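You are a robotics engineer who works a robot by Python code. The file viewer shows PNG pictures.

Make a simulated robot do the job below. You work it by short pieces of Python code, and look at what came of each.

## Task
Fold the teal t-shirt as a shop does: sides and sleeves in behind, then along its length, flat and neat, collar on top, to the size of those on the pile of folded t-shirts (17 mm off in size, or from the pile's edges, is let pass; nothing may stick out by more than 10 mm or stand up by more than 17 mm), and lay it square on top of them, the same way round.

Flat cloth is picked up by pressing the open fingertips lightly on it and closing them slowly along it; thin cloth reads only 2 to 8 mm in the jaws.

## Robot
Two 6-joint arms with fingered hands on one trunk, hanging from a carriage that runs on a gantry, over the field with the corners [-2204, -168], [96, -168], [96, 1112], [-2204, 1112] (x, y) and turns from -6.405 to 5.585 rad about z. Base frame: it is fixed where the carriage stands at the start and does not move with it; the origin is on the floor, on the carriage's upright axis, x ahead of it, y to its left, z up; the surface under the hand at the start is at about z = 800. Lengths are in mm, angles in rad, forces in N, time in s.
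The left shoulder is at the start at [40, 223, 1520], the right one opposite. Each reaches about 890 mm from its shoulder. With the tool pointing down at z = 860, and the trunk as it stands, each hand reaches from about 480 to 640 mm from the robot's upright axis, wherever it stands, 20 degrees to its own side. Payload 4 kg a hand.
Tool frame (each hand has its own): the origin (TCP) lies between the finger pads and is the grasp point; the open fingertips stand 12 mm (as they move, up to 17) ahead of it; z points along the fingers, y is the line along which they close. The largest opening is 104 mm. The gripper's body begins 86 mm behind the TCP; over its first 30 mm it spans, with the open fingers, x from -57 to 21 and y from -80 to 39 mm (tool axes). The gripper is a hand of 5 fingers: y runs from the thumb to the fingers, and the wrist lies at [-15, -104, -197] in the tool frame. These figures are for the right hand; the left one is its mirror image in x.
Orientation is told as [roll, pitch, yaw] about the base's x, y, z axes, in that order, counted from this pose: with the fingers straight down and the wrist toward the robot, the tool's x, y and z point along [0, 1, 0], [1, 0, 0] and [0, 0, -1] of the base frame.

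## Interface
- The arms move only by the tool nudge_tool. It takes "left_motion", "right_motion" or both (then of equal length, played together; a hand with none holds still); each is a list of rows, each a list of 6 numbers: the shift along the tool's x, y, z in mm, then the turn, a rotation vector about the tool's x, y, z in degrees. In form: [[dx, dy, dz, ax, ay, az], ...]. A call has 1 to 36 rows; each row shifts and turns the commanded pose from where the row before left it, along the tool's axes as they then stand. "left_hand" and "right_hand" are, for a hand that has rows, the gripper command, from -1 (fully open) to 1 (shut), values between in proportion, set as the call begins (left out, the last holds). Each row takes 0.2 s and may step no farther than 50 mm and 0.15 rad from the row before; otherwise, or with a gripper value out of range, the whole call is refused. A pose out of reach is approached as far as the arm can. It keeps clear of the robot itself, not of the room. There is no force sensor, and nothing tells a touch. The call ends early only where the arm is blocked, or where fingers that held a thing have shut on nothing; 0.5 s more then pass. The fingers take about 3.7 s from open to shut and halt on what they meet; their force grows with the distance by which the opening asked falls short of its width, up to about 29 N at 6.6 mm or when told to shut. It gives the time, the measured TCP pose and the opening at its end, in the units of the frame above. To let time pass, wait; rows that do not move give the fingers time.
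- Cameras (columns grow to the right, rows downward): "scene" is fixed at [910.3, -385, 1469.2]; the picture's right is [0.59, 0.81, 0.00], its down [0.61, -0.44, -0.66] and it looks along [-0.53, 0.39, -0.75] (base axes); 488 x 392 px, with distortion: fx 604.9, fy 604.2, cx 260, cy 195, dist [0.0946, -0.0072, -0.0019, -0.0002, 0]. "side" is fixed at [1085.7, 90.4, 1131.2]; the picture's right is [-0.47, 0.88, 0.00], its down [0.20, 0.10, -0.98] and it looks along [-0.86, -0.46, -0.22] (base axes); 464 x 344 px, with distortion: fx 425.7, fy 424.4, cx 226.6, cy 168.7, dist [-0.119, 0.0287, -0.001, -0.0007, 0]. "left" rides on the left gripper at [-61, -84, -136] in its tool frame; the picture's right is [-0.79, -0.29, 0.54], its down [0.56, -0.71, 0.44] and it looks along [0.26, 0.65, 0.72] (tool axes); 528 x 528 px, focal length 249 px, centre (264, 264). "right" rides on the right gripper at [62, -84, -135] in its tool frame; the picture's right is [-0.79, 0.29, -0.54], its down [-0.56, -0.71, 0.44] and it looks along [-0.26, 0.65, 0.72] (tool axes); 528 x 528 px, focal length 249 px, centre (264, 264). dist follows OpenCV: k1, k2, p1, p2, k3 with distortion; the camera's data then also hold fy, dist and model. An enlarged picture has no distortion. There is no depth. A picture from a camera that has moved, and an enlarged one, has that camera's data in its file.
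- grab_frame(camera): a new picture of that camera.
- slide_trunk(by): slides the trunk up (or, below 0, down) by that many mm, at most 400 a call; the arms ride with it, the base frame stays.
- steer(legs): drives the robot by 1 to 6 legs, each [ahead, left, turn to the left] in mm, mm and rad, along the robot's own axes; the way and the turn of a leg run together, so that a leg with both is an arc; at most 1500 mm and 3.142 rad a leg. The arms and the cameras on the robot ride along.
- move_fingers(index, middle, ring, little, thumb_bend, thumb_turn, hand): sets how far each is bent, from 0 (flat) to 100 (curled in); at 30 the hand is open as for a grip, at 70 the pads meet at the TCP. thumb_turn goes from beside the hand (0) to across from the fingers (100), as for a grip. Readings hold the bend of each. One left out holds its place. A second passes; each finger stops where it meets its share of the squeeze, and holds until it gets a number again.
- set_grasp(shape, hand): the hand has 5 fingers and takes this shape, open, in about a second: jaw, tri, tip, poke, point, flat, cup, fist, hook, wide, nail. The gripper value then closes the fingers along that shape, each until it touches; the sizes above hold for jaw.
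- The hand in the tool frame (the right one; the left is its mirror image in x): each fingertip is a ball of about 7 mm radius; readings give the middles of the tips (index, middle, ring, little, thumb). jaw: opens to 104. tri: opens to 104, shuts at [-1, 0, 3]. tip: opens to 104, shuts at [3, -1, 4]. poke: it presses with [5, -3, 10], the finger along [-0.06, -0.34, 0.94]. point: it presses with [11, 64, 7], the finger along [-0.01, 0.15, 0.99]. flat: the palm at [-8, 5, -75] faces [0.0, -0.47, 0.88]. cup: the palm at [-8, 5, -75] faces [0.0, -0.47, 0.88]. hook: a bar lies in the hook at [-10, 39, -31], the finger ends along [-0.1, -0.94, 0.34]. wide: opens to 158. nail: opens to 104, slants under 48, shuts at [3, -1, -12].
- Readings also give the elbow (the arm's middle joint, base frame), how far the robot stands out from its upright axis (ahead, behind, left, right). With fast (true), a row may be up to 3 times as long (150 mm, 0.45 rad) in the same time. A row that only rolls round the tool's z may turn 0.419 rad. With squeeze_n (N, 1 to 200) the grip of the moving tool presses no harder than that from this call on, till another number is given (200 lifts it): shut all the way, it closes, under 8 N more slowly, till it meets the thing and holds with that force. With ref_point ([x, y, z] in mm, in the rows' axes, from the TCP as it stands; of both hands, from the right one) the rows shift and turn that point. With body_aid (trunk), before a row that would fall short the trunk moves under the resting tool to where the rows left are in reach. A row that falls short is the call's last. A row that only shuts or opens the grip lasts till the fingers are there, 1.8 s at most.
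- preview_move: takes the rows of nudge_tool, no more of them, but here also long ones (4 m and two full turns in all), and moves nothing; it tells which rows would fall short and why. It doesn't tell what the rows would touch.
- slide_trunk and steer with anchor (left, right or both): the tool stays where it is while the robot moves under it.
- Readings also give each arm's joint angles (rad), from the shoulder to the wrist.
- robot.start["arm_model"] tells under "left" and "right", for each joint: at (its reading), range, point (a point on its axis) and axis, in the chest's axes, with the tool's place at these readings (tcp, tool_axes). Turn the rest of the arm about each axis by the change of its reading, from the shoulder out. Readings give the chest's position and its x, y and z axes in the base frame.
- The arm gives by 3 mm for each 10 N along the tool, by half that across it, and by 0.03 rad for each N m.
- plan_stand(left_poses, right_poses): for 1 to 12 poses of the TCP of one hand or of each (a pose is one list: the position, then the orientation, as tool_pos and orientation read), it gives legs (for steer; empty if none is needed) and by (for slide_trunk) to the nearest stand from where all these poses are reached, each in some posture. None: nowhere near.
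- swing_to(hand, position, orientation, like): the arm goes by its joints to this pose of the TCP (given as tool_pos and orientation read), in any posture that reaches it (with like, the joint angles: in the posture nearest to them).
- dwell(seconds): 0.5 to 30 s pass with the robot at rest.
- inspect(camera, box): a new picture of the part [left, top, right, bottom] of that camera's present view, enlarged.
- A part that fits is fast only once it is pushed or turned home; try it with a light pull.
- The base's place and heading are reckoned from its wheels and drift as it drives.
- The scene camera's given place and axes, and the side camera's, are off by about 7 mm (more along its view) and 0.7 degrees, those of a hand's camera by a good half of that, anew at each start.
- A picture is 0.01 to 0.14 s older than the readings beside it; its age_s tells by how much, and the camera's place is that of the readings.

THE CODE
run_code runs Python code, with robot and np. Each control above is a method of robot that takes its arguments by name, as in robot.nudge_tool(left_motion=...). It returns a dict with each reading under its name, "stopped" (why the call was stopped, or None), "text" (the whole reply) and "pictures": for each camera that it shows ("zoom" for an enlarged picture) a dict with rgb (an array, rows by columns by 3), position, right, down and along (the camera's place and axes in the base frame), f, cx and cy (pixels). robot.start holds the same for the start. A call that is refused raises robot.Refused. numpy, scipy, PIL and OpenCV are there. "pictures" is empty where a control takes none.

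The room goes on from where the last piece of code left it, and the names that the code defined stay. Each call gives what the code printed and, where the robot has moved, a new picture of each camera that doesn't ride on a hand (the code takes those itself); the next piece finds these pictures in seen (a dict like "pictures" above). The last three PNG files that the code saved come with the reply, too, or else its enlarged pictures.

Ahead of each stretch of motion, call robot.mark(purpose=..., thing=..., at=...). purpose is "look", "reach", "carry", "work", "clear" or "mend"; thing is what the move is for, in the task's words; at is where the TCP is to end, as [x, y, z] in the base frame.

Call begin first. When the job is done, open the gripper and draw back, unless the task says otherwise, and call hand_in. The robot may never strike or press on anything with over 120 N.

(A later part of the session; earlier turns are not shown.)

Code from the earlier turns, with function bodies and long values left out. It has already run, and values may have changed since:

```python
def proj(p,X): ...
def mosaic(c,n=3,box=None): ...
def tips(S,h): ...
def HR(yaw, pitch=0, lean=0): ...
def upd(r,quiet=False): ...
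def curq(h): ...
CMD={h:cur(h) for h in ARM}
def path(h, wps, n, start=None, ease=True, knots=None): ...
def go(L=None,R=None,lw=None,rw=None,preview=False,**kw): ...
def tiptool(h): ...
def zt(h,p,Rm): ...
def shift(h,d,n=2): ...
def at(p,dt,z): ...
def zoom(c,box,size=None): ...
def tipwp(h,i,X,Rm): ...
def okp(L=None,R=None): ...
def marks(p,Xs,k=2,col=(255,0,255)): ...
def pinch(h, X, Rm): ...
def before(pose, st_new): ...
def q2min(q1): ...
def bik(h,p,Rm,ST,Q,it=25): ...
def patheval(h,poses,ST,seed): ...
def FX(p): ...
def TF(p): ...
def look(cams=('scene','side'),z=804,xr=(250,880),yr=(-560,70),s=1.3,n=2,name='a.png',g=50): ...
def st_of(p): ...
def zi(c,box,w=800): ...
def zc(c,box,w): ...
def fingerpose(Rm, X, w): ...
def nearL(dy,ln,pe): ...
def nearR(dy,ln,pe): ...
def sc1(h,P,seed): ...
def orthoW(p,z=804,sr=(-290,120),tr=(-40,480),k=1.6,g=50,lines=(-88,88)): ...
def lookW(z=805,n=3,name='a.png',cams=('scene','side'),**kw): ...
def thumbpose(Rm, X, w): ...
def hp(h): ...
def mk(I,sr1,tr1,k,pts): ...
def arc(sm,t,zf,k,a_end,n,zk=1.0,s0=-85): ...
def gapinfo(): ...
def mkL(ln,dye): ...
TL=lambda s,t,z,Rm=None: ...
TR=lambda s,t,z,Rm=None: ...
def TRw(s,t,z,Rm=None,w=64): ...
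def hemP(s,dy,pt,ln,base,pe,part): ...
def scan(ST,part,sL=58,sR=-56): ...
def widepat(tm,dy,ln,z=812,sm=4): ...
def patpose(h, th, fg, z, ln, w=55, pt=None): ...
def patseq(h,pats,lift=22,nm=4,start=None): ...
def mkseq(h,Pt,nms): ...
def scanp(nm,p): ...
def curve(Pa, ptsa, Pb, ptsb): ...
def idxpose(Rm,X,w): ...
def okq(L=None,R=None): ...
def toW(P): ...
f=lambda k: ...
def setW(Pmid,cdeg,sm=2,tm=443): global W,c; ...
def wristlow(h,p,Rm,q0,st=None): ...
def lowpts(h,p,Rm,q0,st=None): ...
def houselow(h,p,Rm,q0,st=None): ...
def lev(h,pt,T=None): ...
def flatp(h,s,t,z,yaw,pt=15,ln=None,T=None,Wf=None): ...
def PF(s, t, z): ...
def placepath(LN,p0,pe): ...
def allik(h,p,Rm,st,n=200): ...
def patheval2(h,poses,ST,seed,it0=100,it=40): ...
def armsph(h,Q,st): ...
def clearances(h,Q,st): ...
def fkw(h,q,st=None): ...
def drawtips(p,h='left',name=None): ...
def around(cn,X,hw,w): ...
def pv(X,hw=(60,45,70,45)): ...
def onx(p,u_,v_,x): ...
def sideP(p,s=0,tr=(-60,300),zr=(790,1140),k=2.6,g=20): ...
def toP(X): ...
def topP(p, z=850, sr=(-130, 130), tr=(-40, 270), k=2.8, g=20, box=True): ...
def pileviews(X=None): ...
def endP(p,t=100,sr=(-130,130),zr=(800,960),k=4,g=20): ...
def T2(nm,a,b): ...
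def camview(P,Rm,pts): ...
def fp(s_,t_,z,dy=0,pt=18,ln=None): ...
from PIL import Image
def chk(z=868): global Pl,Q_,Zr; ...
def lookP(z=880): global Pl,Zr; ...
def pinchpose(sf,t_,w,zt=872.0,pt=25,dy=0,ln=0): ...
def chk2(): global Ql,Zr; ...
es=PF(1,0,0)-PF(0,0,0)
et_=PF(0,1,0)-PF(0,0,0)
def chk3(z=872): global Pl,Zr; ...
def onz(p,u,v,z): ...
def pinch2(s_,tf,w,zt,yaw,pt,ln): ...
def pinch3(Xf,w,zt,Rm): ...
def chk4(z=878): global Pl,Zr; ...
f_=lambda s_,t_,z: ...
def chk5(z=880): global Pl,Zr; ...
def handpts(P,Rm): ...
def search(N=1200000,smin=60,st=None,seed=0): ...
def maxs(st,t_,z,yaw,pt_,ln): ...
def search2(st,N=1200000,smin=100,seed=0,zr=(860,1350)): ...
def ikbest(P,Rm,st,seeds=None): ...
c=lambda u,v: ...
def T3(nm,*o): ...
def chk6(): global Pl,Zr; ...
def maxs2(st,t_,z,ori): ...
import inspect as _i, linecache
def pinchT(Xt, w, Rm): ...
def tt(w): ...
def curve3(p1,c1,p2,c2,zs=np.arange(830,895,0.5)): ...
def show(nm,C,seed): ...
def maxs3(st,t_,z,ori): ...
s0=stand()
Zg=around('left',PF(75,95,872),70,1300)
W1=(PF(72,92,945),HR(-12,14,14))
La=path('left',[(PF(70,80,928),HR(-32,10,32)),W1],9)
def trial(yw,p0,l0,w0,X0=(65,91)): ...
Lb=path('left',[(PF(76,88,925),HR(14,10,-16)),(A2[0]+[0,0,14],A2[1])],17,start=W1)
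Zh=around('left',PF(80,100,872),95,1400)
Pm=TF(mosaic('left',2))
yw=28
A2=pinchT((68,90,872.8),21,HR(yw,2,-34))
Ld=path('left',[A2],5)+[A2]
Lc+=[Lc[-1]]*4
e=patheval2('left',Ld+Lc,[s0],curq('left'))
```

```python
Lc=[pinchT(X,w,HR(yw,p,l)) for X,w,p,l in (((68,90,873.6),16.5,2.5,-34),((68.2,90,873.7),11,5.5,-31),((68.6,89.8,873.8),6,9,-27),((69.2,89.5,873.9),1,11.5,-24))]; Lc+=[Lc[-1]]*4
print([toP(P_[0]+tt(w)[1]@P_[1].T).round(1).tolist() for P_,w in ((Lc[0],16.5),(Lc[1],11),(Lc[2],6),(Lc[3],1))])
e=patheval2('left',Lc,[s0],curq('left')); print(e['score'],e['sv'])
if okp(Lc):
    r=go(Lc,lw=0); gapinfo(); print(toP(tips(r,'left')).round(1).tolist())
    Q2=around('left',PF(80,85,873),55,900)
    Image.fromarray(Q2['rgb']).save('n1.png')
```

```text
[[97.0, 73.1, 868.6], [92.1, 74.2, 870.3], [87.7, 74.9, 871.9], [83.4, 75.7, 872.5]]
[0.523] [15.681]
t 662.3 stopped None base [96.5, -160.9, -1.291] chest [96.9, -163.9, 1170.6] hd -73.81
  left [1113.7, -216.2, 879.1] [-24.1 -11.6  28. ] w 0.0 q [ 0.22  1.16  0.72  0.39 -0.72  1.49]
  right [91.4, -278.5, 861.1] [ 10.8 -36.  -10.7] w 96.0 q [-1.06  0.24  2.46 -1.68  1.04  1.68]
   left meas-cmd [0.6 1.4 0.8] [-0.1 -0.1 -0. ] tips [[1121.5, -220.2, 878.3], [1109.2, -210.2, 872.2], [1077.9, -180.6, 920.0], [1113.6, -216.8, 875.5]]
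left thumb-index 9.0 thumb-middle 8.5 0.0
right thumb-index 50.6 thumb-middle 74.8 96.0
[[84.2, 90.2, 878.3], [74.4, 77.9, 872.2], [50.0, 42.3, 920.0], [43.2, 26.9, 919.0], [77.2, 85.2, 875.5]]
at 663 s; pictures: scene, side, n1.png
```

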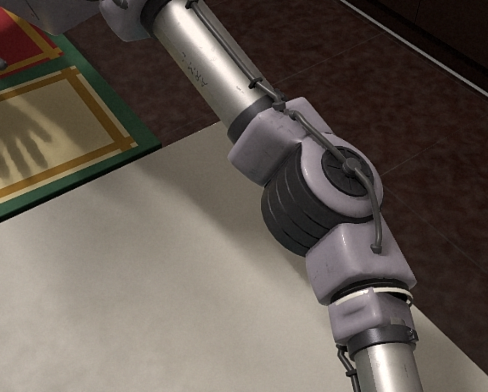

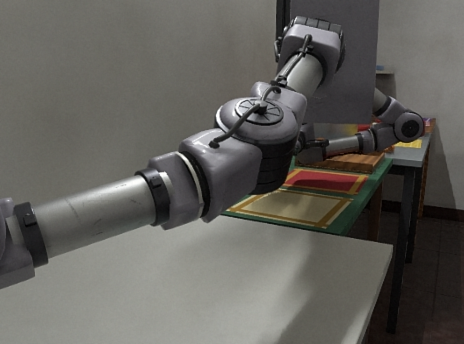

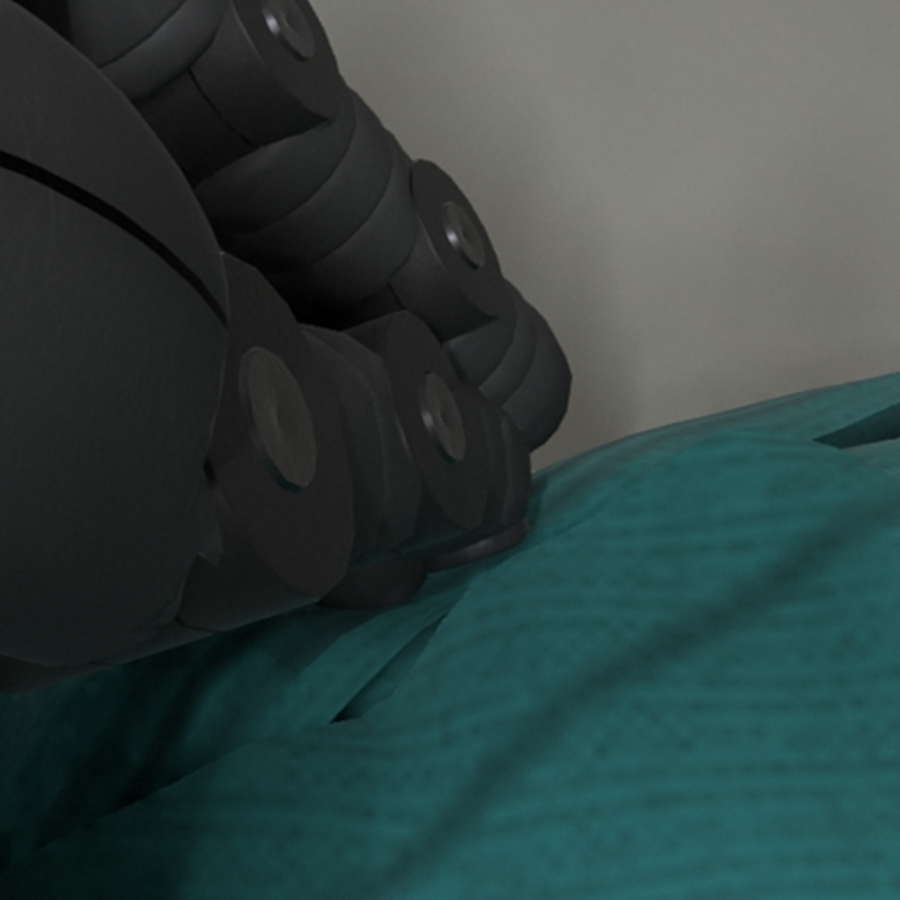

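```python
import re
ks=sorted([k for k in linecache.cache if re.fullmatch(r'code\d+',k)],key=lambda k:int(k[4:]))
n=0
for k in ks:
    src=''.join(linecache.cache[k][2])
    if re.search(r'(lw|rw)=0\b',src) or 'squeeze_n' in src:
        if int(k[4:])<215:
            print('-----',k); print(src[:900]); n+=1
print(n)
```

```text
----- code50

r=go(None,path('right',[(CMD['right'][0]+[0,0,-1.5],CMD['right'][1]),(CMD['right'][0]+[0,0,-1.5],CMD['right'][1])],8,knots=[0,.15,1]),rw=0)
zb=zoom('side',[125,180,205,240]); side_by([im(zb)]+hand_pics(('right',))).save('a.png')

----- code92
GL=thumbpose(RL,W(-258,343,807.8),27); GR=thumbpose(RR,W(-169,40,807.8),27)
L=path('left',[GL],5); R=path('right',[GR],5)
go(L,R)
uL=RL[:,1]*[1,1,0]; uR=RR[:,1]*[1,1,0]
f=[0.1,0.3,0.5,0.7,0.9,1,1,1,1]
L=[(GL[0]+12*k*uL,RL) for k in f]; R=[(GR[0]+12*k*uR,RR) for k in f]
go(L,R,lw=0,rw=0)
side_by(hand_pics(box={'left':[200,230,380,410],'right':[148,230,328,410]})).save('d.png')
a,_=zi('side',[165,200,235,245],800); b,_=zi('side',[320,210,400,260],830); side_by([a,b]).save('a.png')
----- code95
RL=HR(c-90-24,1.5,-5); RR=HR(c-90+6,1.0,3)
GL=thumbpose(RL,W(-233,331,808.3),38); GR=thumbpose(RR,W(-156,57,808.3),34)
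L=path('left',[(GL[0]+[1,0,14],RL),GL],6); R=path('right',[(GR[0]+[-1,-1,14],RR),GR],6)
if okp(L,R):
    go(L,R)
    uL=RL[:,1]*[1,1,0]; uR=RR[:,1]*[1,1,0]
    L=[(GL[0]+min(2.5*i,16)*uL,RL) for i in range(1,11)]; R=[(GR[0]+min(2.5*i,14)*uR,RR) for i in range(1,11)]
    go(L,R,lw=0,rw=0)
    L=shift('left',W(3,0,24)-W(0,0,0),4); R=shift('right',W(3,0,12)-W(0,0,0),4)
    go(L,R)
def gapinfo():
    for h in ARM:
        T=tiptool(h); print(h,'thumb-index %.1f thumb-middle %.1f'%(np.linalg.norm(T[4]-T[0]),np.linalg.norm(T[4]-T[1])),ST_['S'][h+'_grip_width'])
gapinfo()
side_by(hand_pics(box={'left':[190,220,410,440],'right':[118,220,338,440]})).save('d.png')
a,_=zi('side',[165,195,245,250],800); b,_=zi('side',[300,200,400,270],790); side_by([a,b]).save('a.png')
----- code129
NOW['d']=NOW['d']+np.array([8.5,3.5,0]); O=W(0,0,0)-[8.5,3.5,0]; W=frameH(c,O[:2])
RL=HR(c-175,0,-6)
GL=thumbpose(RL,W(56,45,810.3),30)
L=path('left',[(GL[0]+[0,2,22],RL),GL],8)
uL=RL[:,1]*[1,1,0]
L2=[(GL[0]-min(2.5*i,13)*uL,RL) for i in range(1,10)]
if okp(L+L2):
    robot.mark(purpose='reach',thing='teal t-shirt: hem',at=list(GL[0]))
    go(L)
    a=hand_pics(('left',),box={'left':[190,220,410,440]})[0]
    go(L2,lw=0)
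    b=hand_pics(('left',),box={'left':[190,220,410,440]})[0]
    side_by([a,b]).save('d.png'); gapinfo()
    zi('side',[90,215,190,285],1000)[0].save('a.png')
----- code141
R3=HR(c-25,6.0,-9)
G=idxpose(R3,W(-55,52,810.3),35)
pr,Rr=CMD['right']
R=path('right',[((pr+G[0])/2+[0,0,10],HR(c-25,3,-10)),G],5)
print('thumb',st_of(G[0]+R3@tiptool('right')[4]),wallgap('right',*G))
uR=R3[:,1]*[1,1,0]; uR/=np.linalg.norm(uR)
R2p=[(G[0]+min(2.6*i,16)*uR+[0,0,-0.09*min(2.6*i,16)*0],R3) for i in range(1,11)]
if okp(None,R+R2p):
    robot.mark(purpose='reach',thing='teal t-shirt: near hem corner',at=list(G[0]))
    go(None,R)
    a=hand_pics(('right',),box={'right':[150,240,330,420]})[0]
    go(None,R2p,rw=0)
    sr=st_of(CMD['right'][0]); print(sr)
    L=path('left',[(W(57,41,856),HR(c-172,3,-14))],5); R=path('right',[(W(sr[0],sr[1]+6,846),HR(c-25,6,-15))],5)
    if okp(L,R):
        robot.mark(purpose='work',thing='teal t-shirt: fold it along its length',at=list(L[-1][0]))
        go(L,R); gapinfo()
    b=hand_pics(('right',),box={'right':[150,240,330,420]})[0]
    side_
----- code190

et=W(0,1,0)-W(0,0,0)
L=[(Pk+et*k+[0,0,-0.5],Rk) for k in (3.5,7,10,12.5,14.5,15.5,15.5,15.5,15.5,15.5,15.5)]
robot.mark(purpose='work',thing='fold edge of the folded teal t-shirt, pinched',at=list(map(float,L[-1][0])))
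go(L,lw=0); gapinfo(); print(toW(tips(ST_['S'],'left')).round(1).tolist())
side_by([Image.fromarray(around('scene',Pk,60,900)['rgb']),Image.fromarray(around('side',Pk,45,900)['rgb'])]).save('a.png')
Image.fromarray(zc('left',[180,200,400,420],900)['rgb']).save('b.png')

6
at 663 s; pictures: none, as the robot has not moved
```

```python
P0,Rp=CMD['left']
Hh=(PF(66,135,925),HR(8,18,-12))
L=path('left',[(P0+[0,0,16],Rp),Hh],12,knots=[0,.35,1])
e=patheval2('left',L,[s0],curq('left')); print(e['score'],e['sv'],e['Q'][-1,0].round(2))
if okp(L):
    robot.mark(purpose='mend',thing='hem of the teal t-shirt, far side',at=list(map(float,PF(58,172,878))))
    r=go(L[:4]); Q1=around('left',PF(80,85,873),55,900)
    Image.fromarray(Q1['rgb']).save('n1.png')
```

```text
[0.798] [23.947] [ 0.43  1.14  0.74  0.36 -0.75  1.  ]
t 666.0 stopped None base [96.5, -160.9, -1.291] chest [96.4, -164.0, 1170.6] hd -73.81
  left [1112.9, -217.0, 891.3] [-24.1 -11.6  28. ] w 0.0 q [ 0.18  1.2   0.76  0.43 -0.75  1.52]
  right [90.7, -278.6, 861.1] [ 10.8 -35.9 -10.7] w 96.0 q [-1.06  0.24  2.46 -1.68  1.04  1.68]
   left meas-cmd [-0.2  0.6 -0.7] [-0.1 -0.1 -0. ] tips [[1120.7, -221.0, 890.5], [1108.4, -211.0, 884.4], [1077.0, -178.1, 938.6], [1112.8, -217.6, 887.7]]
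at 666 s; pictures: scene, side, n1.png
```

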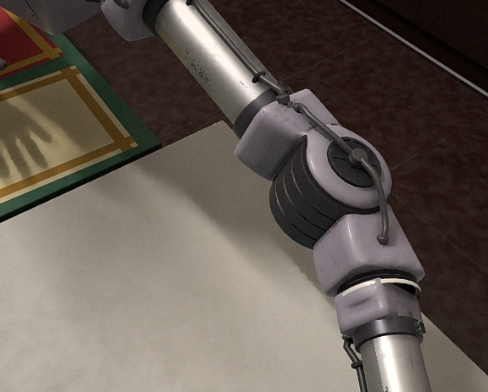

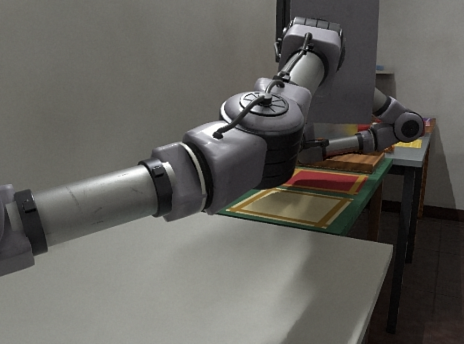

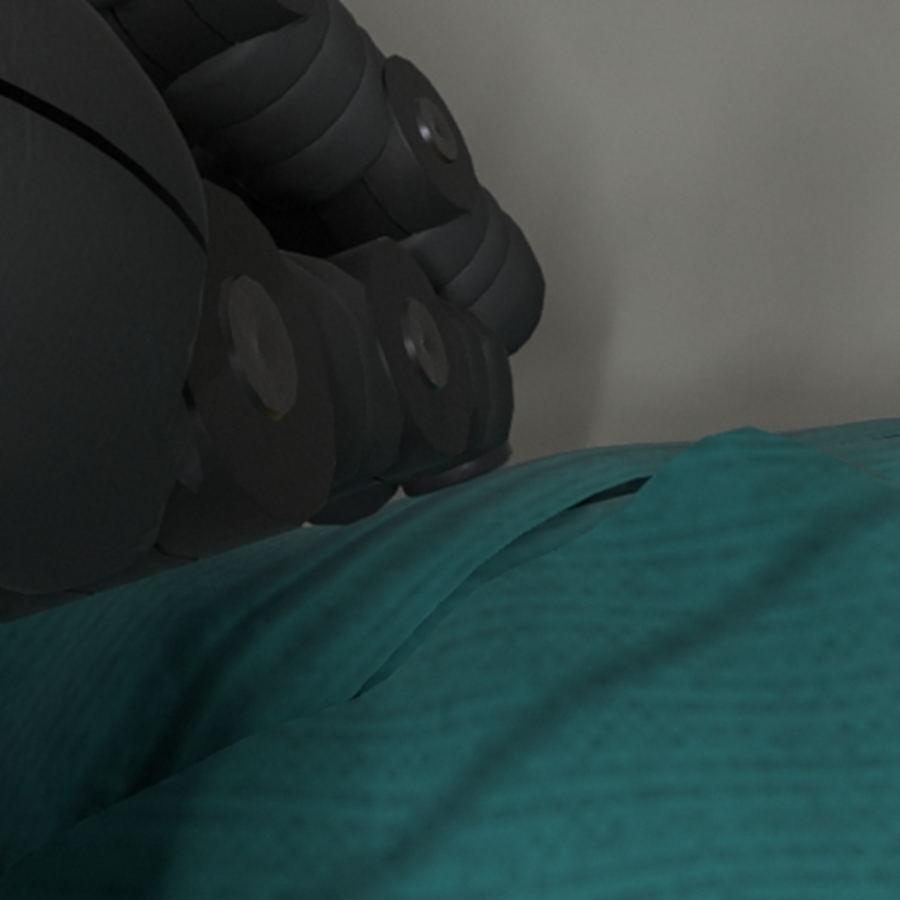

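```python
Rl=HR(-67,2.5,47); w0=30
A=pinchT((52,149,884),w0,Rl); A2=pinchT((52,149,876),w0,Rl)
print(toP(A2[0]+tt(w0)@Rl.T).round(1).tolist(),toP(handpts(*A2)[-3:]).round(0).tolist())
L=path('left',[(PF(66,110,922),HR(12,18,-12)),(PF(52,150,925),HR(-28,18,22)),(A[0]+[0,0,14],HR(-60,6,43)),A],24)
e=patheval2('left',L+[A2],[s0],curq('left')); print(e['score'],e['sv'],e['dq'],e['Q'][::4,0].round(2))
if okp(L+[A2]):
    r=go(L,lw=w0); print(toP(tips(r,'left')).round(1).tolist()); chk2()
```

```text
[[56.5, 194.5, 871.9], [68.0, 192.2, 885.3], [76.9, 189.3, 901.4], [52.0, 149.0, 876.0]] [[-100.0, 114.0, 924.0], [-98.0, 89.0, 1020.0], [-27.0, 143.0, 958.0]]
[0.814] [24.411] [0.136] [[ 0.18  1.2   0.78  0.43 -0.76  1.48]
 [ 0.17  1.23  0.85  0.43 -0.78  1.32]
 [ 0.28  1.18  0.85  0.35 -0.77  0.96]
 [ 0.4   1.12  0.83  0.3  -0.75  0.49]
 [ 0.47  1.08  0.79  0.36 -0.67 -0.02]
 [ 0.52  1.06  0.73  0.51 -0.6  -0.51]
 [ 0.5   1.04  0.7   0.61 -0.53 -0.73]]
t 671.7 stopped None base [96.5, -160.9, -1.291] chest [96.4, -164.0, 1170.6] hd -73.81
  left [1109.9, -305.5, 887.2] [ 46.7  -2.5 -67. ] w 30.7 q [ 0.48  1.06  0.73  0.63 -0.56 -0.72]
  right [90.7, -278.6, 861.1] [ 10.8 -35.9 -10.7] w 96.0 q [-1.06  0.24  2.46 -1.68  1.04  1.68]
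   left meas-cmd [ 0.2  1.1 -0.1] [-0.1  0.3  0. ] tips [[1117.1, -326.4, 879.8], [1128.4, -322.2, 892.3], [1086.1, -305.3, 943.6], [1102.7, -283.5, 884.5]]
[[57.2, 193.0, 879.8], [69.2, 191.3, 892.3], [31.6, 165.8, 943.6], [36.2, 161.0, 959.9], [52.3, 148.0, 884.5]]
at 672 s; pictures: scene, side, n1.png, n2.png
```

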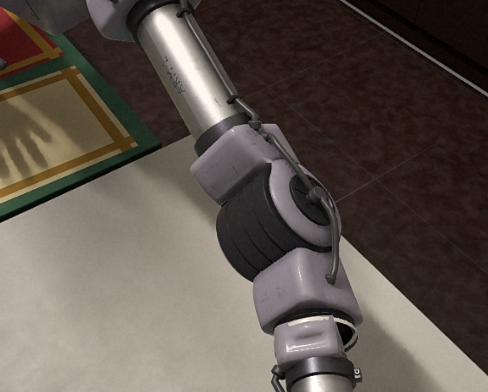

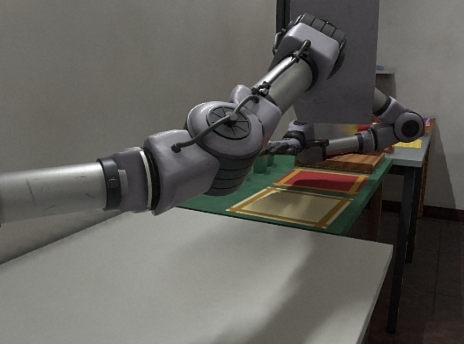

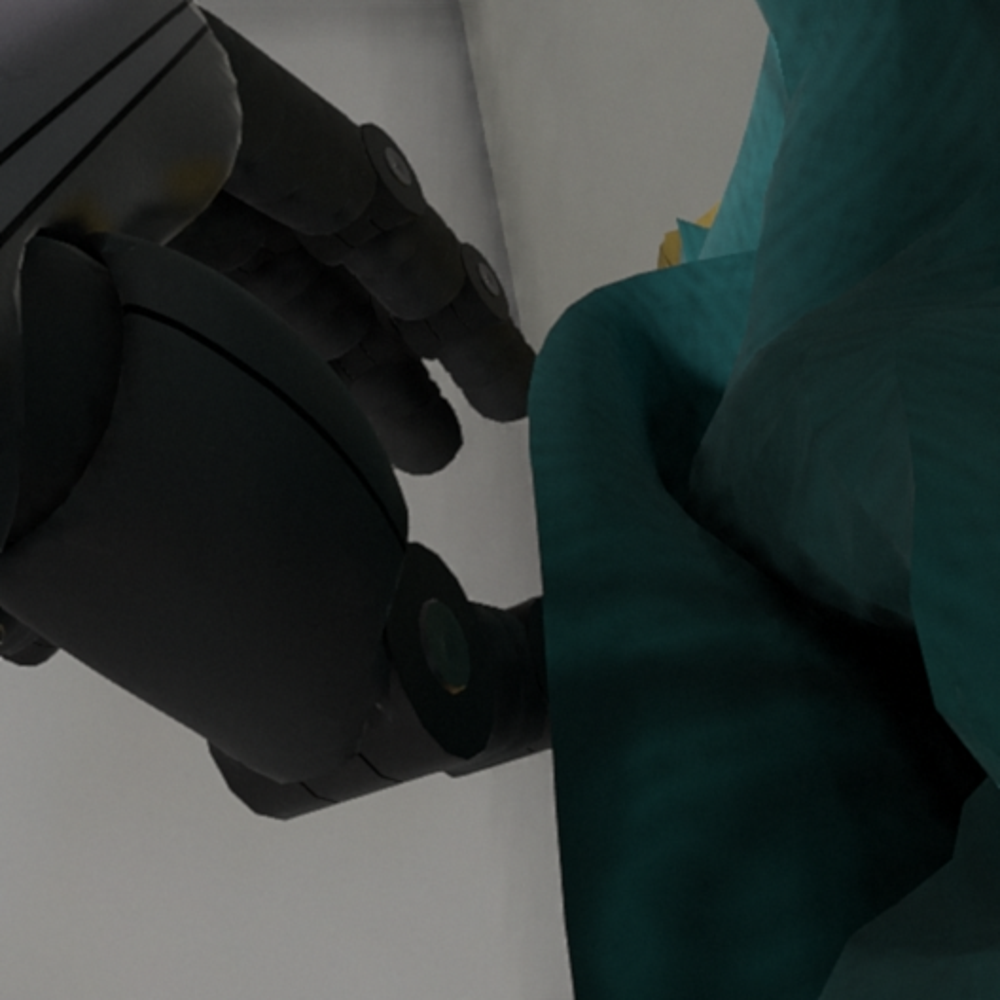

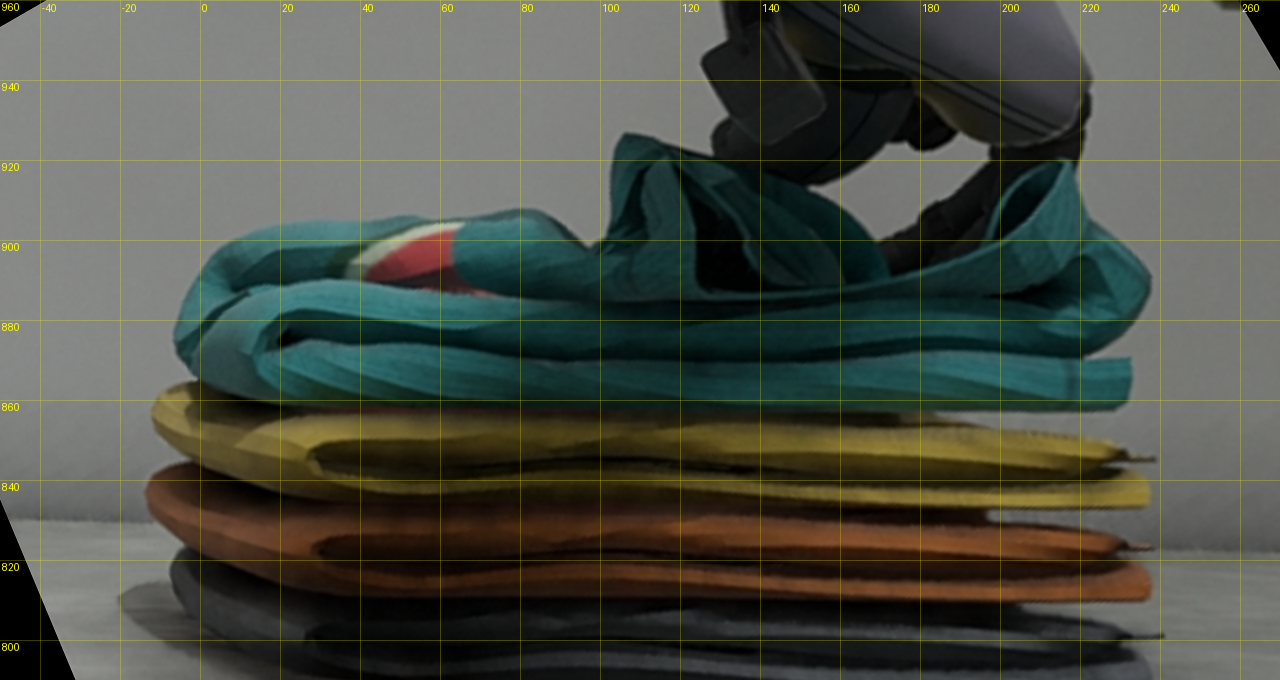

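```python
Rl=HR(-67,5,47)
A2=pinchT((52,151.5,875.8),w0,Rl)
Ld=path('left',[A2],4)+[A2]
Lc=[pinchT(X,w,HR(-67,p,47)) for X,w,p in (((52,151.7,875.8),26,5.3),((52,152.2,875.8),20.5,5.8),((52,152.8,875.8),15,6.5),((52,153.5,875.9),9.5,7.3),((52,154.5,876.2),4,8))]; Lc+=[Lc[-1]]*4
print([toP(P_[0]+tt(w)[0]@P_[1].T).round(1).tolist() for P_,w in ((A2,30),(Lc[1],20.5),(Lc[4],4))])
if okp(Ld+Lc):
    r=go(Ld); print(toP(tips(r,'left')).round(1).tolist())
    r=go(Lc,lw=0); gapinfo(); print(toP(tips(r,'left')).round(1).tolist())
    P0,Rp=CMD['left']
    L=path('left',[(P0+[0,0,13]-es*1,Rp),(P0+[0,0,30]-es*10-et_*2,HR(-63,8,43))],8)
    if okp(L):
        robot.mark(purpose='mend',thing='hem of the teal t-shirt, drawn in to bring the side panel up',at=list(map(float,PF(0,160,905))))
        r=go(L); gapinfo(); chk2()
```

```text
[[56.6, 197.1, 873.7], [55.1, 188.4, 873.7], [52.6, 174.6, 873.8]]
t 673.0 stopped None base [96.5, -160.9, -1.291] chest [96.4, -164.0, 1170.6] hd -73.81
  left [1110.2, -307.9, 879.5] [ 46.8  -5.  -67. ] w 30.7 q [ 0.45  1.05  0.73  0.63 -0.49 -0.68]
  right [90.7, -278.6, 861.1] [ 10.8 -35.9 -10.7] w 96.0 q [-1.06  0.24  2.46 -1.68  1.04  1.68]
   left meas-cmd [ 0.   1.  -0.7] [-0.1  0.2  0. ] tips [[1117.5, -329.1, 873.0], [1128.6, -324.4, 885.6], [1085.4, -305.5, 935.4], [1103.0, -286.0, 875.8]]
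[[57.1, 195.7, 873.0], [68.9, 193.5, 885.6], [30.8, 165.9, 935.4], [35.3, 160.4, 951.5], [52.1, 150.6, 875.8]]
t 675.3 stopped None base [96.5, -160.9, -1.291] chest [96.4, -164.0, 1170.6] hd -73.81
  left [1105.5, -298.8, 879.7] [ 46.9  -7.8 -66.9] w 0.0 q [ 0.27  1.11  0.83  0.63 -0.42 -0.48]
  right [90.7, -278.6, 861.1] [ 10.8 -35.9 -10.7] w 96.0 q [-1.06  0.24  2.46 -1.68  1.04  1.68]
   left meas-cmd [-0.2  1.  -0.2] [0.2 0.1 0.1] tips [[1106.1, -304.2, 873.2], [1114.3, -294.4, 884.3], [1077.9, -295.0, 935.9], [1106.4, -295.0, 877.4]]
left thumb-index 10.1 thumb-middle 10.5 0.0
right thumb-index 50.6 thumb-middle 74.8 96.0
[[51.3, 169.0, 873.2], [61.4, 161.1, 884.3], [25.7, 154.0, 935.9], [30.6, 147.5, 950.6], [53.5, 160.1, 877.4]]
t 677.4 stopped None base [96.5, -160.9, -1.291] chest [96.5, -164.1, 1170.6] hd -73.81
  left [1096.0, -299.1, 909.4] [ 42.8  -8.  -62.8] w 0.0 q [ 0.17  1.19  0.96  0.63 -0.53 -0.26]
  right [90.8, -278.7, 861.1] [ 10.8 -35.9 -10.7] w 96.0 q [-1.06  0.24  2.46 -1.68  1.04  1.68]
   left meas-cmd [ 0.5  0.8 -0.5] [-0.1  0.2  0.2] tips [[1097.5, -304.7, 901.6], [1106.2, -296.8, 914.4], [1068.9, -295.0, 969.3], [1095.0, -294.2, 907.2]]
left thumb-index 12.2 thumb-middle 13.6 0.0
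right thumb-index 50.6 thumb-middle 74.8 96.0
at 677 s; pictures: scene, side, n1.png, n2.png
```

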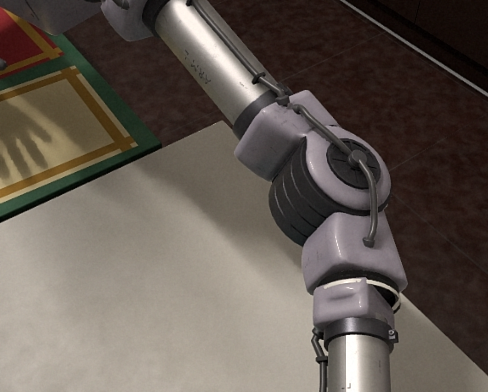

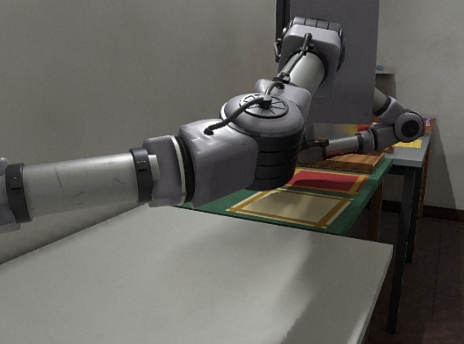

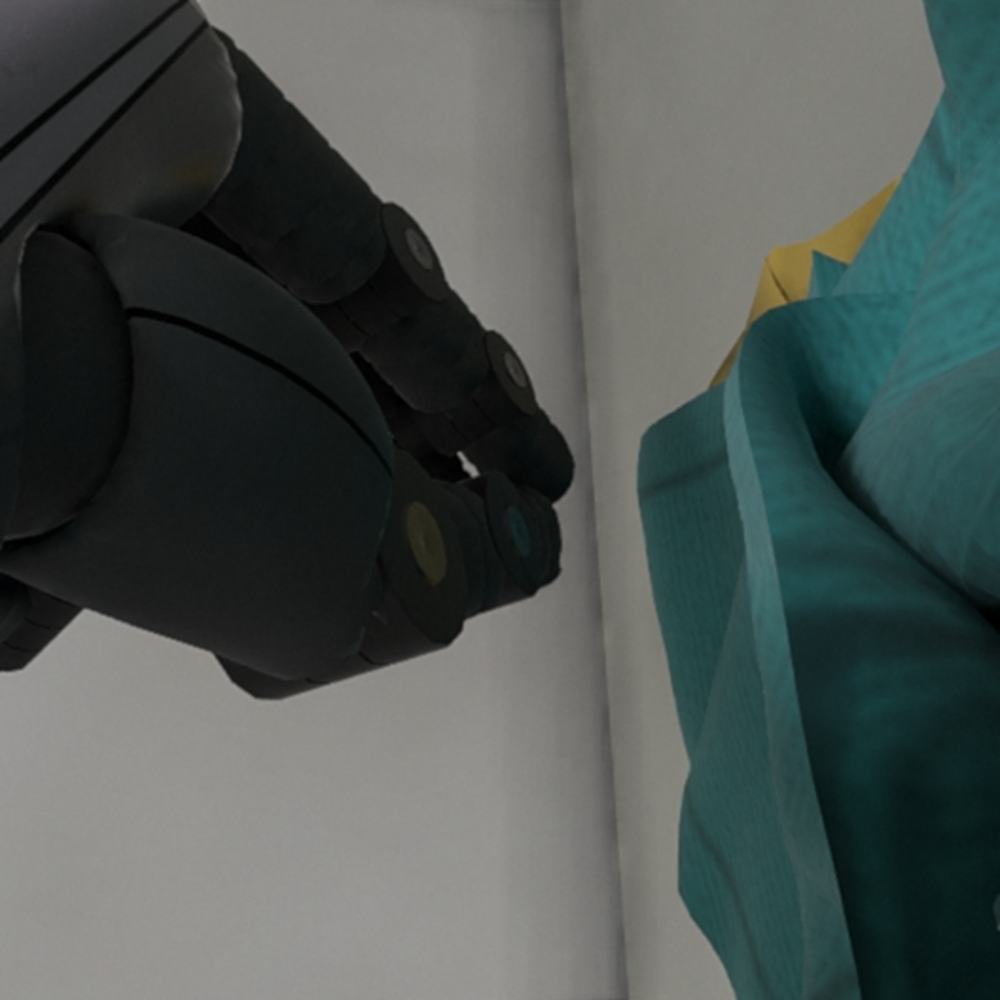

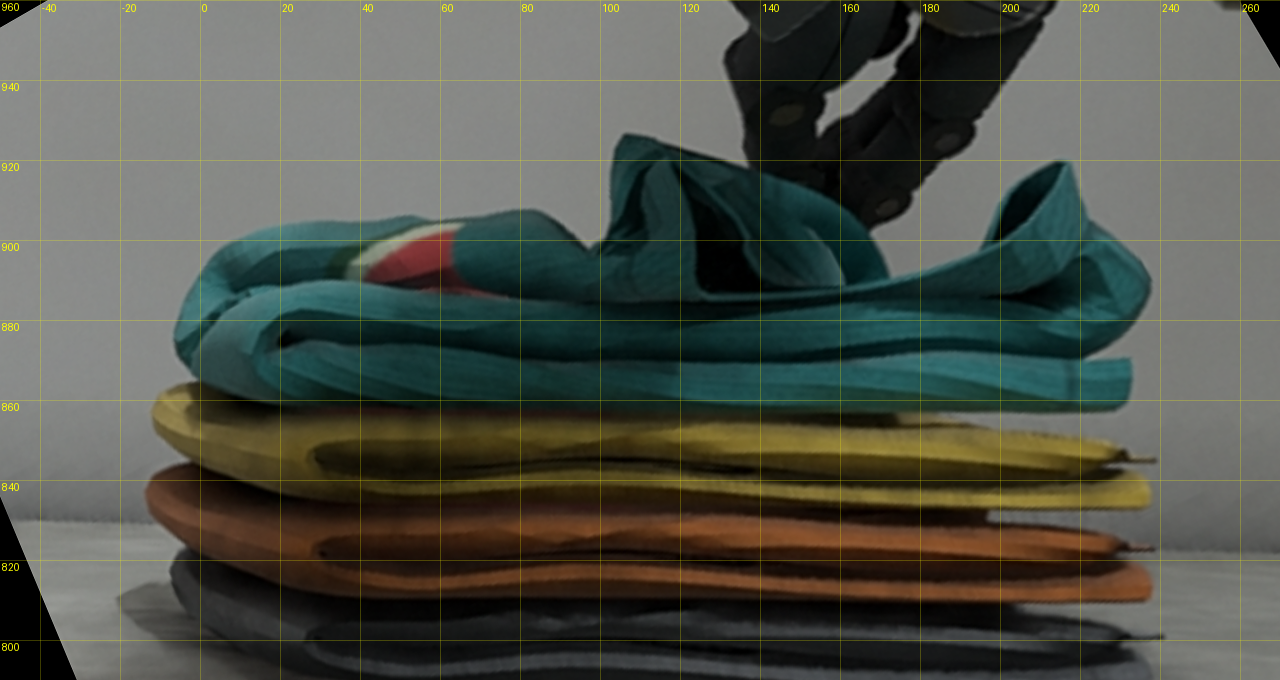

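```python
w0=32; Rl=HR(-67,5,47)
A2=pinchT((55,148,873.4),w0,Rl)
Ld=path('left',[(A2[0]+[0,0,12],Rl),A2],11,knots=[0,.6,1])+[A2]
print(toP(A2[0]+tt(w0)@Rl.T)[[0,3]].round(1).tolist())
if okp(Ld):
    robot.mark(purpose='mend',thing='hem of the teal t-shirt, pinched again',at=list(map(float,A2[0])))
    r=go(Ld,lw=w0); print(toP(tips(r,'left')).round(1).tolist(),tiptool('left').round(1).tolist())
```

```text
[[59.9, 195.6, 871.4], [55.0, 148.0, 873.4]]
t 680.0 stopped None base [96.5, -160.9, -1.291] chest [96.5, -164.0, 1170.6] hd -73.81
  left [1112.8, -304.9, 877.3] [ 46.8  -5.2 -66.8] w 32.3 q [ 0.47  1.05  0.7   0.65 -0.48 -0.71]
  right [90.8, -278.6, 861.1] [ 10.8 -35.9 -10.7] w 96.0 q [-1.06  0.24  2.46 -1.68  1.04  1.68]
   left meas-cmd [ 0.1  0.9 -0.5] [-0.3  0.1  0.2] tips [[1120.0, -327.6, 870.7], [1130.7, -320.9, 884.0], [1087.8, -302.2, 932.8], [1105.5, -283.1, 873.2]]
[[59.9, 194.8, 870.7], [71.8, 190.6, 884.0], [33.8, 163.2, 932.8], [38.7, 157.9, 950.1], [55.1, 148.3, 873.2]] [[-7.9, 23.0, 4.3], [10.4, 22.3, 4.2], [26.1, -7.2, -54.6], [42.9, -9.9, -62.4], [-0.2, -23.2, 2.7]]
at 680 s; pictures: scene, side
```

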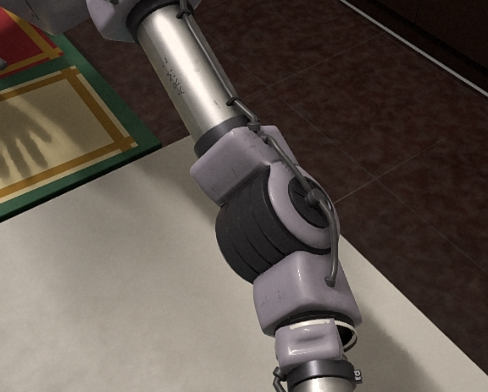

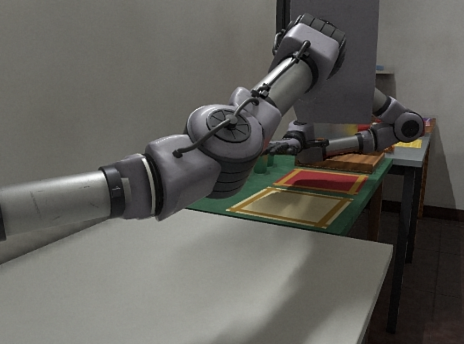

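```python
A2=pinchT((55,148,871.7),w0,Rl)
r=go([A2,A2]); print(toP(tips(r,'left')).round(1).tolist(),tiptool('left').round(1).tolist())
```

```text
t 680.6 stopped None base [96.5, -160.9, -1.291] chest [96.6, -164.0, 1170.6] hd -73.81
  left [1113.1, -305.2, 876.4] [ 46.9  -5.3 -66.9] w 32.3 q [ 0.48  1.05  0.69  0.65 -0.48 -0.72]
  right [90.9, -278.7, 861.0] [ 10.8 -35.9 -10.7] w 96.0 q [-1.06  0.24  2.46 -1.68  1.04  1.68]
   left meas-cmd [0.4 0.6 0.3] [-0.3 -0.   0.1] tips [[1120.3, -327.9, 869.8], [1131.0, -321.2, 883.2], [1088.0, -302.5, 931.9], [1105.8, -283.4, 872.3]]
[[60.1, 195.2, 869.8], [72.0, 191.0, 883.2], [33.9, 163.5, 931.9], [38.8, 158.2, 949.1], [55.4, 148.6, 872.3]] [[-7.9, 23.0, 4.3], [10.4, 22.3, 4.2], [26.1, -7.2, -54.6], [42.9, -9.9, -62.4], [-0.2, -23.2, 2.7]]
at 681 s; pictures: scene, side
```

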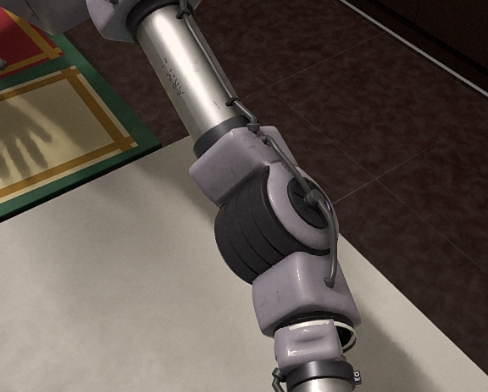

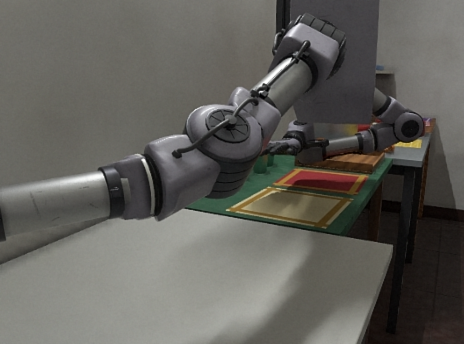

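```python
Lc=[pinchT(X,w,HR(-67,p,47)) for X,w,p in (((55,148,871.8),31,3.8),((55,148.1,871.8),26.5,3.6),((55,148.4,871.8),21,3.8),((55,148.8,871.8),15.5,4.2),((55,149.5,871.9),10,4.8),((55,150.5,872.2),4.5,5.5))]; Lc+=[Lc[-1]]*3
print([toP(P_[0]+tt(w)[0]@P_[1].T).round(1).tolist() for P_,w in ((Lc[0],31),(Lc[2],21),(Lc[5],4.5))])
if okp(Lc):
    r=go(Lc,lw=0); gapinfo(); print(toP(tips(r,'left')).round(1).tolist())
    P0,Rp=CMD['left']
    L=path('left',[(P0+[0,0,13]-es*1,Rp),(P0+[0,0,31]-es*10+et_*0,HR(-63,8,43))],8)
    if okp(L):
        robot.mark(purpose='mend',thing='hem of the teal t-shirt, drawn in to bring the side panel up',at=list(map(float,PF(0,160,905))))
        r=go(L); gapinfo(); chk2()
```

```text
[[59.7, 194.5, 868.8], [58.2, 185.0, 868.5], [55.6, 170.9, 869.0]]
t 682.9 stopped None base [96.5, -160.9, -1.291] chest [96.6, -164.1, 1170.5] hd -73.81
  left [1108.2, -295.0, 874.7] [ 46.7  -5.3 -66.9] w 0.0 q [ 0.34  1.09  0.78  0.66 -0.46 -0.6 ]
  right [91.0, -278.8, 861.0] [ 10.8 -35.9 -10.7] w 96.0 q [-1.06  0.24  2.46 -1.68  1.04  1.68]
   left meas-cmd [ 0.3  0.6 -0.8] [0.1 0.4 0.1] tips [[1110.1, -299.8, 867.4], [1116.5, -289.2, 878.8], [1081.3, -293.2, 931.8], [1108.5, -286.6, 871.9]]
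left thumb-index 14.0 thumb-middle 10.9 0.0
right thumb-index 50.6 thumb-middle 74.8 96.0
[[56.1, 165.6, 867.4], [64.6, 156.6, 878.8], [29.4, 153.0, 931.8], [35.3, 148.0, 946.9], [57.3, 152.4, 871.9]]
t 685.0 stopped None base [96.5, -160.9, -1.291] chest [96.4, -164.1, 1170.6] hd -73.81
  left [1098.4, -297.4, 906.3] [ 43.   -7.9 -62.9] w 0.0 q [ 0.2   1.18  0.93  0.63 -0.53 -0.3 ]
  right [90.7, -278.7, 861.1] [ 10.8 -35.9 -10.7] w 96.0 q [-1.06  0.24  2.46 -1.68  1.04  1.68]
   left meas-cmd [ 0.3  0.3 -0.2] [0.1 0.  0.1] tips [[1098.7, -302.4, 900.0], [1104.7, -289.7, 910.3], [1069.5, -297.3, 972.1], [1098.0, -289.3, 902.9]]
left thumb-index 13.5 thumb-middle 9.9 0.0
right thumb-index 50.6 thumb-middle 74.8 96.0
at 686 s; pictures: scene, side, n1.png, n2.png
```

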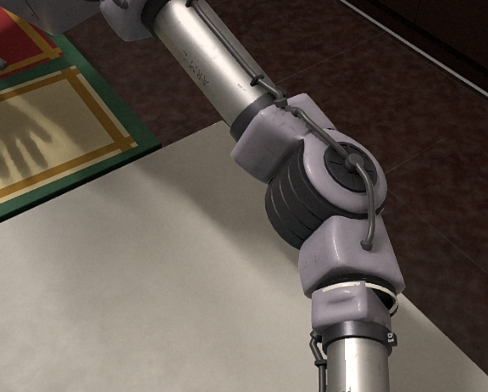

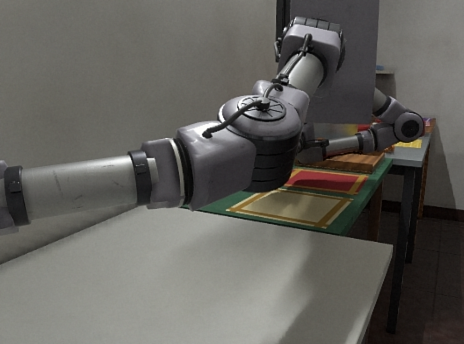

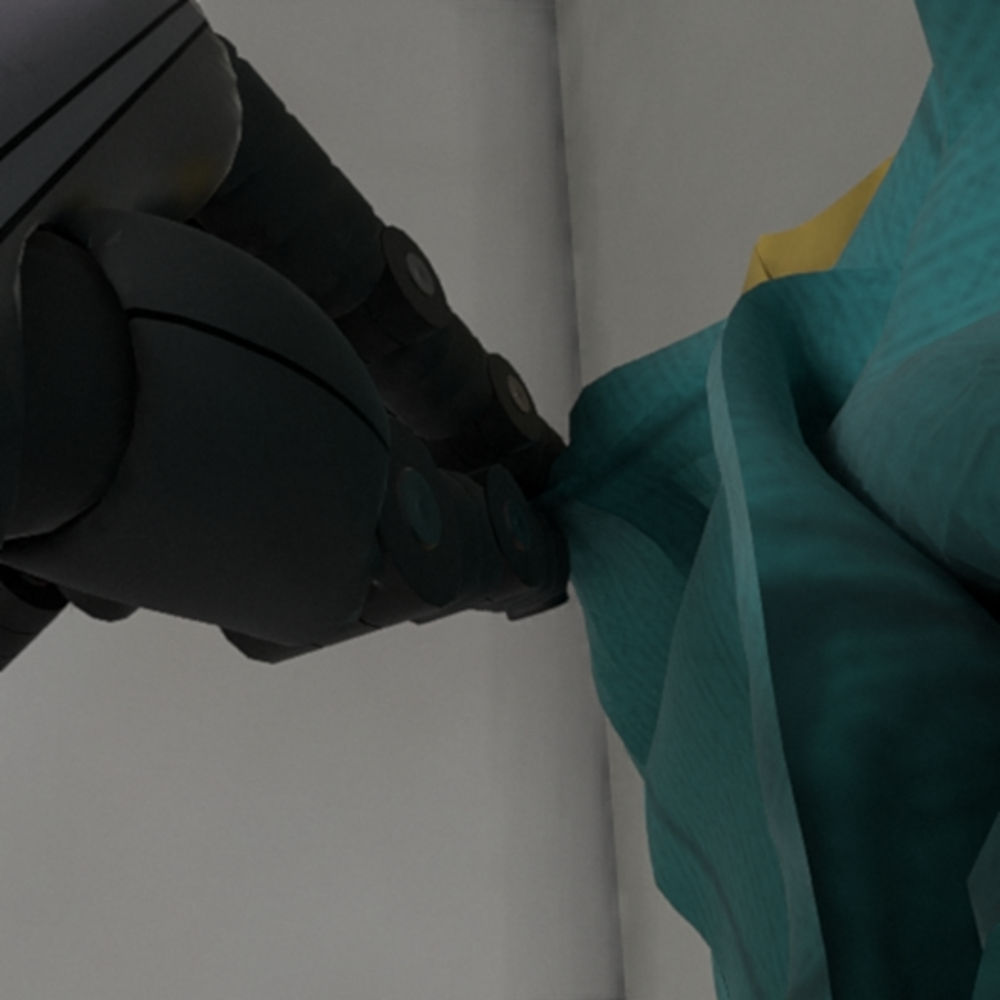

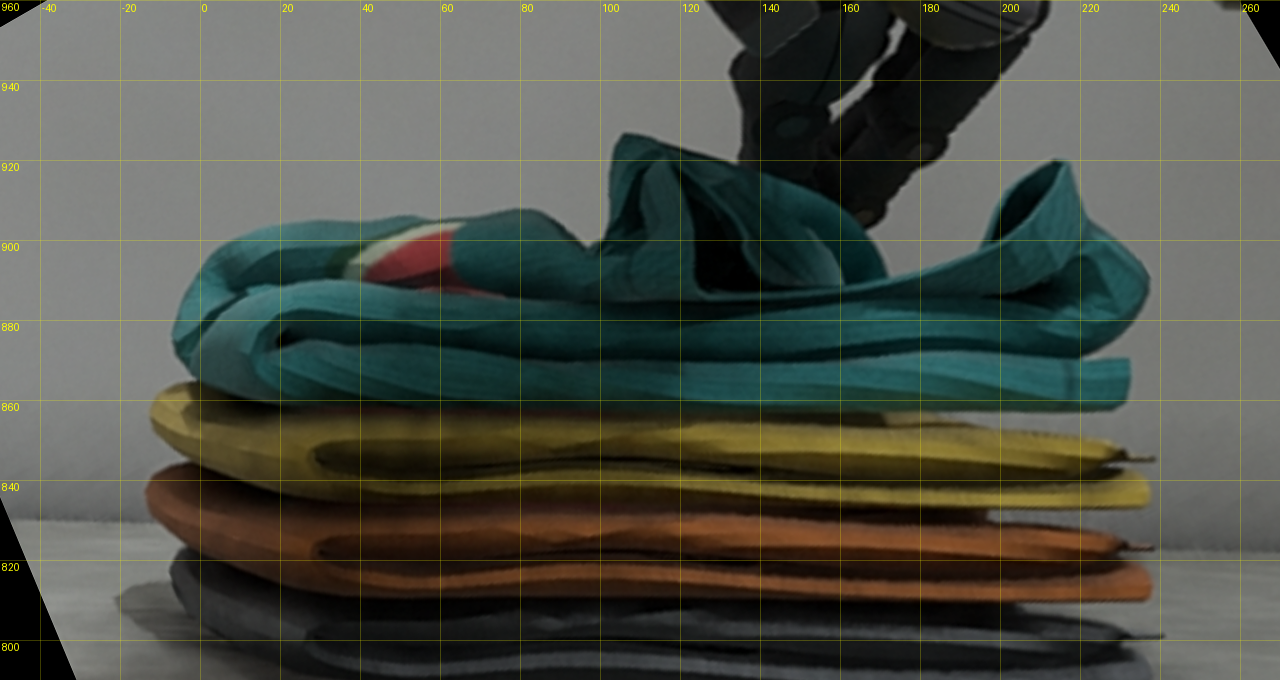

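```python
print(toP(CMD['left'][0]).round(1))
for o1,o2 in (((-58,6,45),(-55,4,48)),((-55,6,45),(-48,5,46)),((-52,7,44),(-42,6,45)),((-50,8,42),(-35,8,42))):
    L=path('left',[(PF(22,158,914),HR(*o1)),(PF(-10,151,916),HR(*o2))],14)
    e=patheval2('left',L,[s0],curq('left')); print(o2,e['score'].round(2),e['sv'].round(0),e['Q'][-1,0].round(2),toP(handpts(*L[-1])[-3]).round(0))
```

```text
[ 44.9 161.  906.5]
(-55, 4, 48) [0.25] [8.] [-0.31  1.39  1.28  0.31 -0.72  0.5 ] [-174.  126.  956.]
(-48, 5, 46) [1.03] [31.] [-0.01  1.21  1.24  0.24 -0.9   0.32] [-175.  144.  959.]
(-42, 6, 45) [1.07] [32.] [ 0.14  1.12  1.18  0.14 -0.99  0.29] [-175.  160.  960.]
(-35, 8, 42) [1.07] [32.] [ 0.25  1.06  1.12  0.07 -1.06  0.34] [-172.  176.  964.]
at 686 s; pictures: none, as the robot has not moved
```

```python
L=path('left',[(PF(22,158,914),HR(-55,6,45)),(PF(-10,151,916),HR(-48,5,46))],14)
if okp(L):
    robot.mark(purpose='mend',thing='hem of the teal t-shirt, drawn in to bring the side panel up',at=list(map(float,L[-1][0])))
    r=go(L); gapinfo(); chk6()
```

```text
t 693.3 stopped None base [96.5, -160.9, -1.291] chest [96.4, -164.0, 1170.6] hd -73.81
  left [1042.5, -299.1, 915.9] [ 45.9  -5.2 -48.2] w 0.0 q [-0.03  1.23  1.24  0.25 -0.89  0.34]
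  right [90.7, -278.6, 861.1] [ 10.8 -35.9 -10.7] w 96.0 q [-1.06  0.24  2.46 -1.68  1.04  1.68]
   left meas-cmd [ 0.1  0.6 -0.1] [-0.2 -0.1 -0.2] tips [[1044.1, -303.5, 909.3], [1047.8, -291.0, 921.1], [1014.2, -311.0, 980.9], [1040.4, -291.6, 914.0]]
left thumb-index 13.3 thumb-middle 10.3 0.0
right thumb-index 50.6 thumb-middle 74.8 96.0
at 695 s; pictures: scene, side, n1.png, n2.png
```

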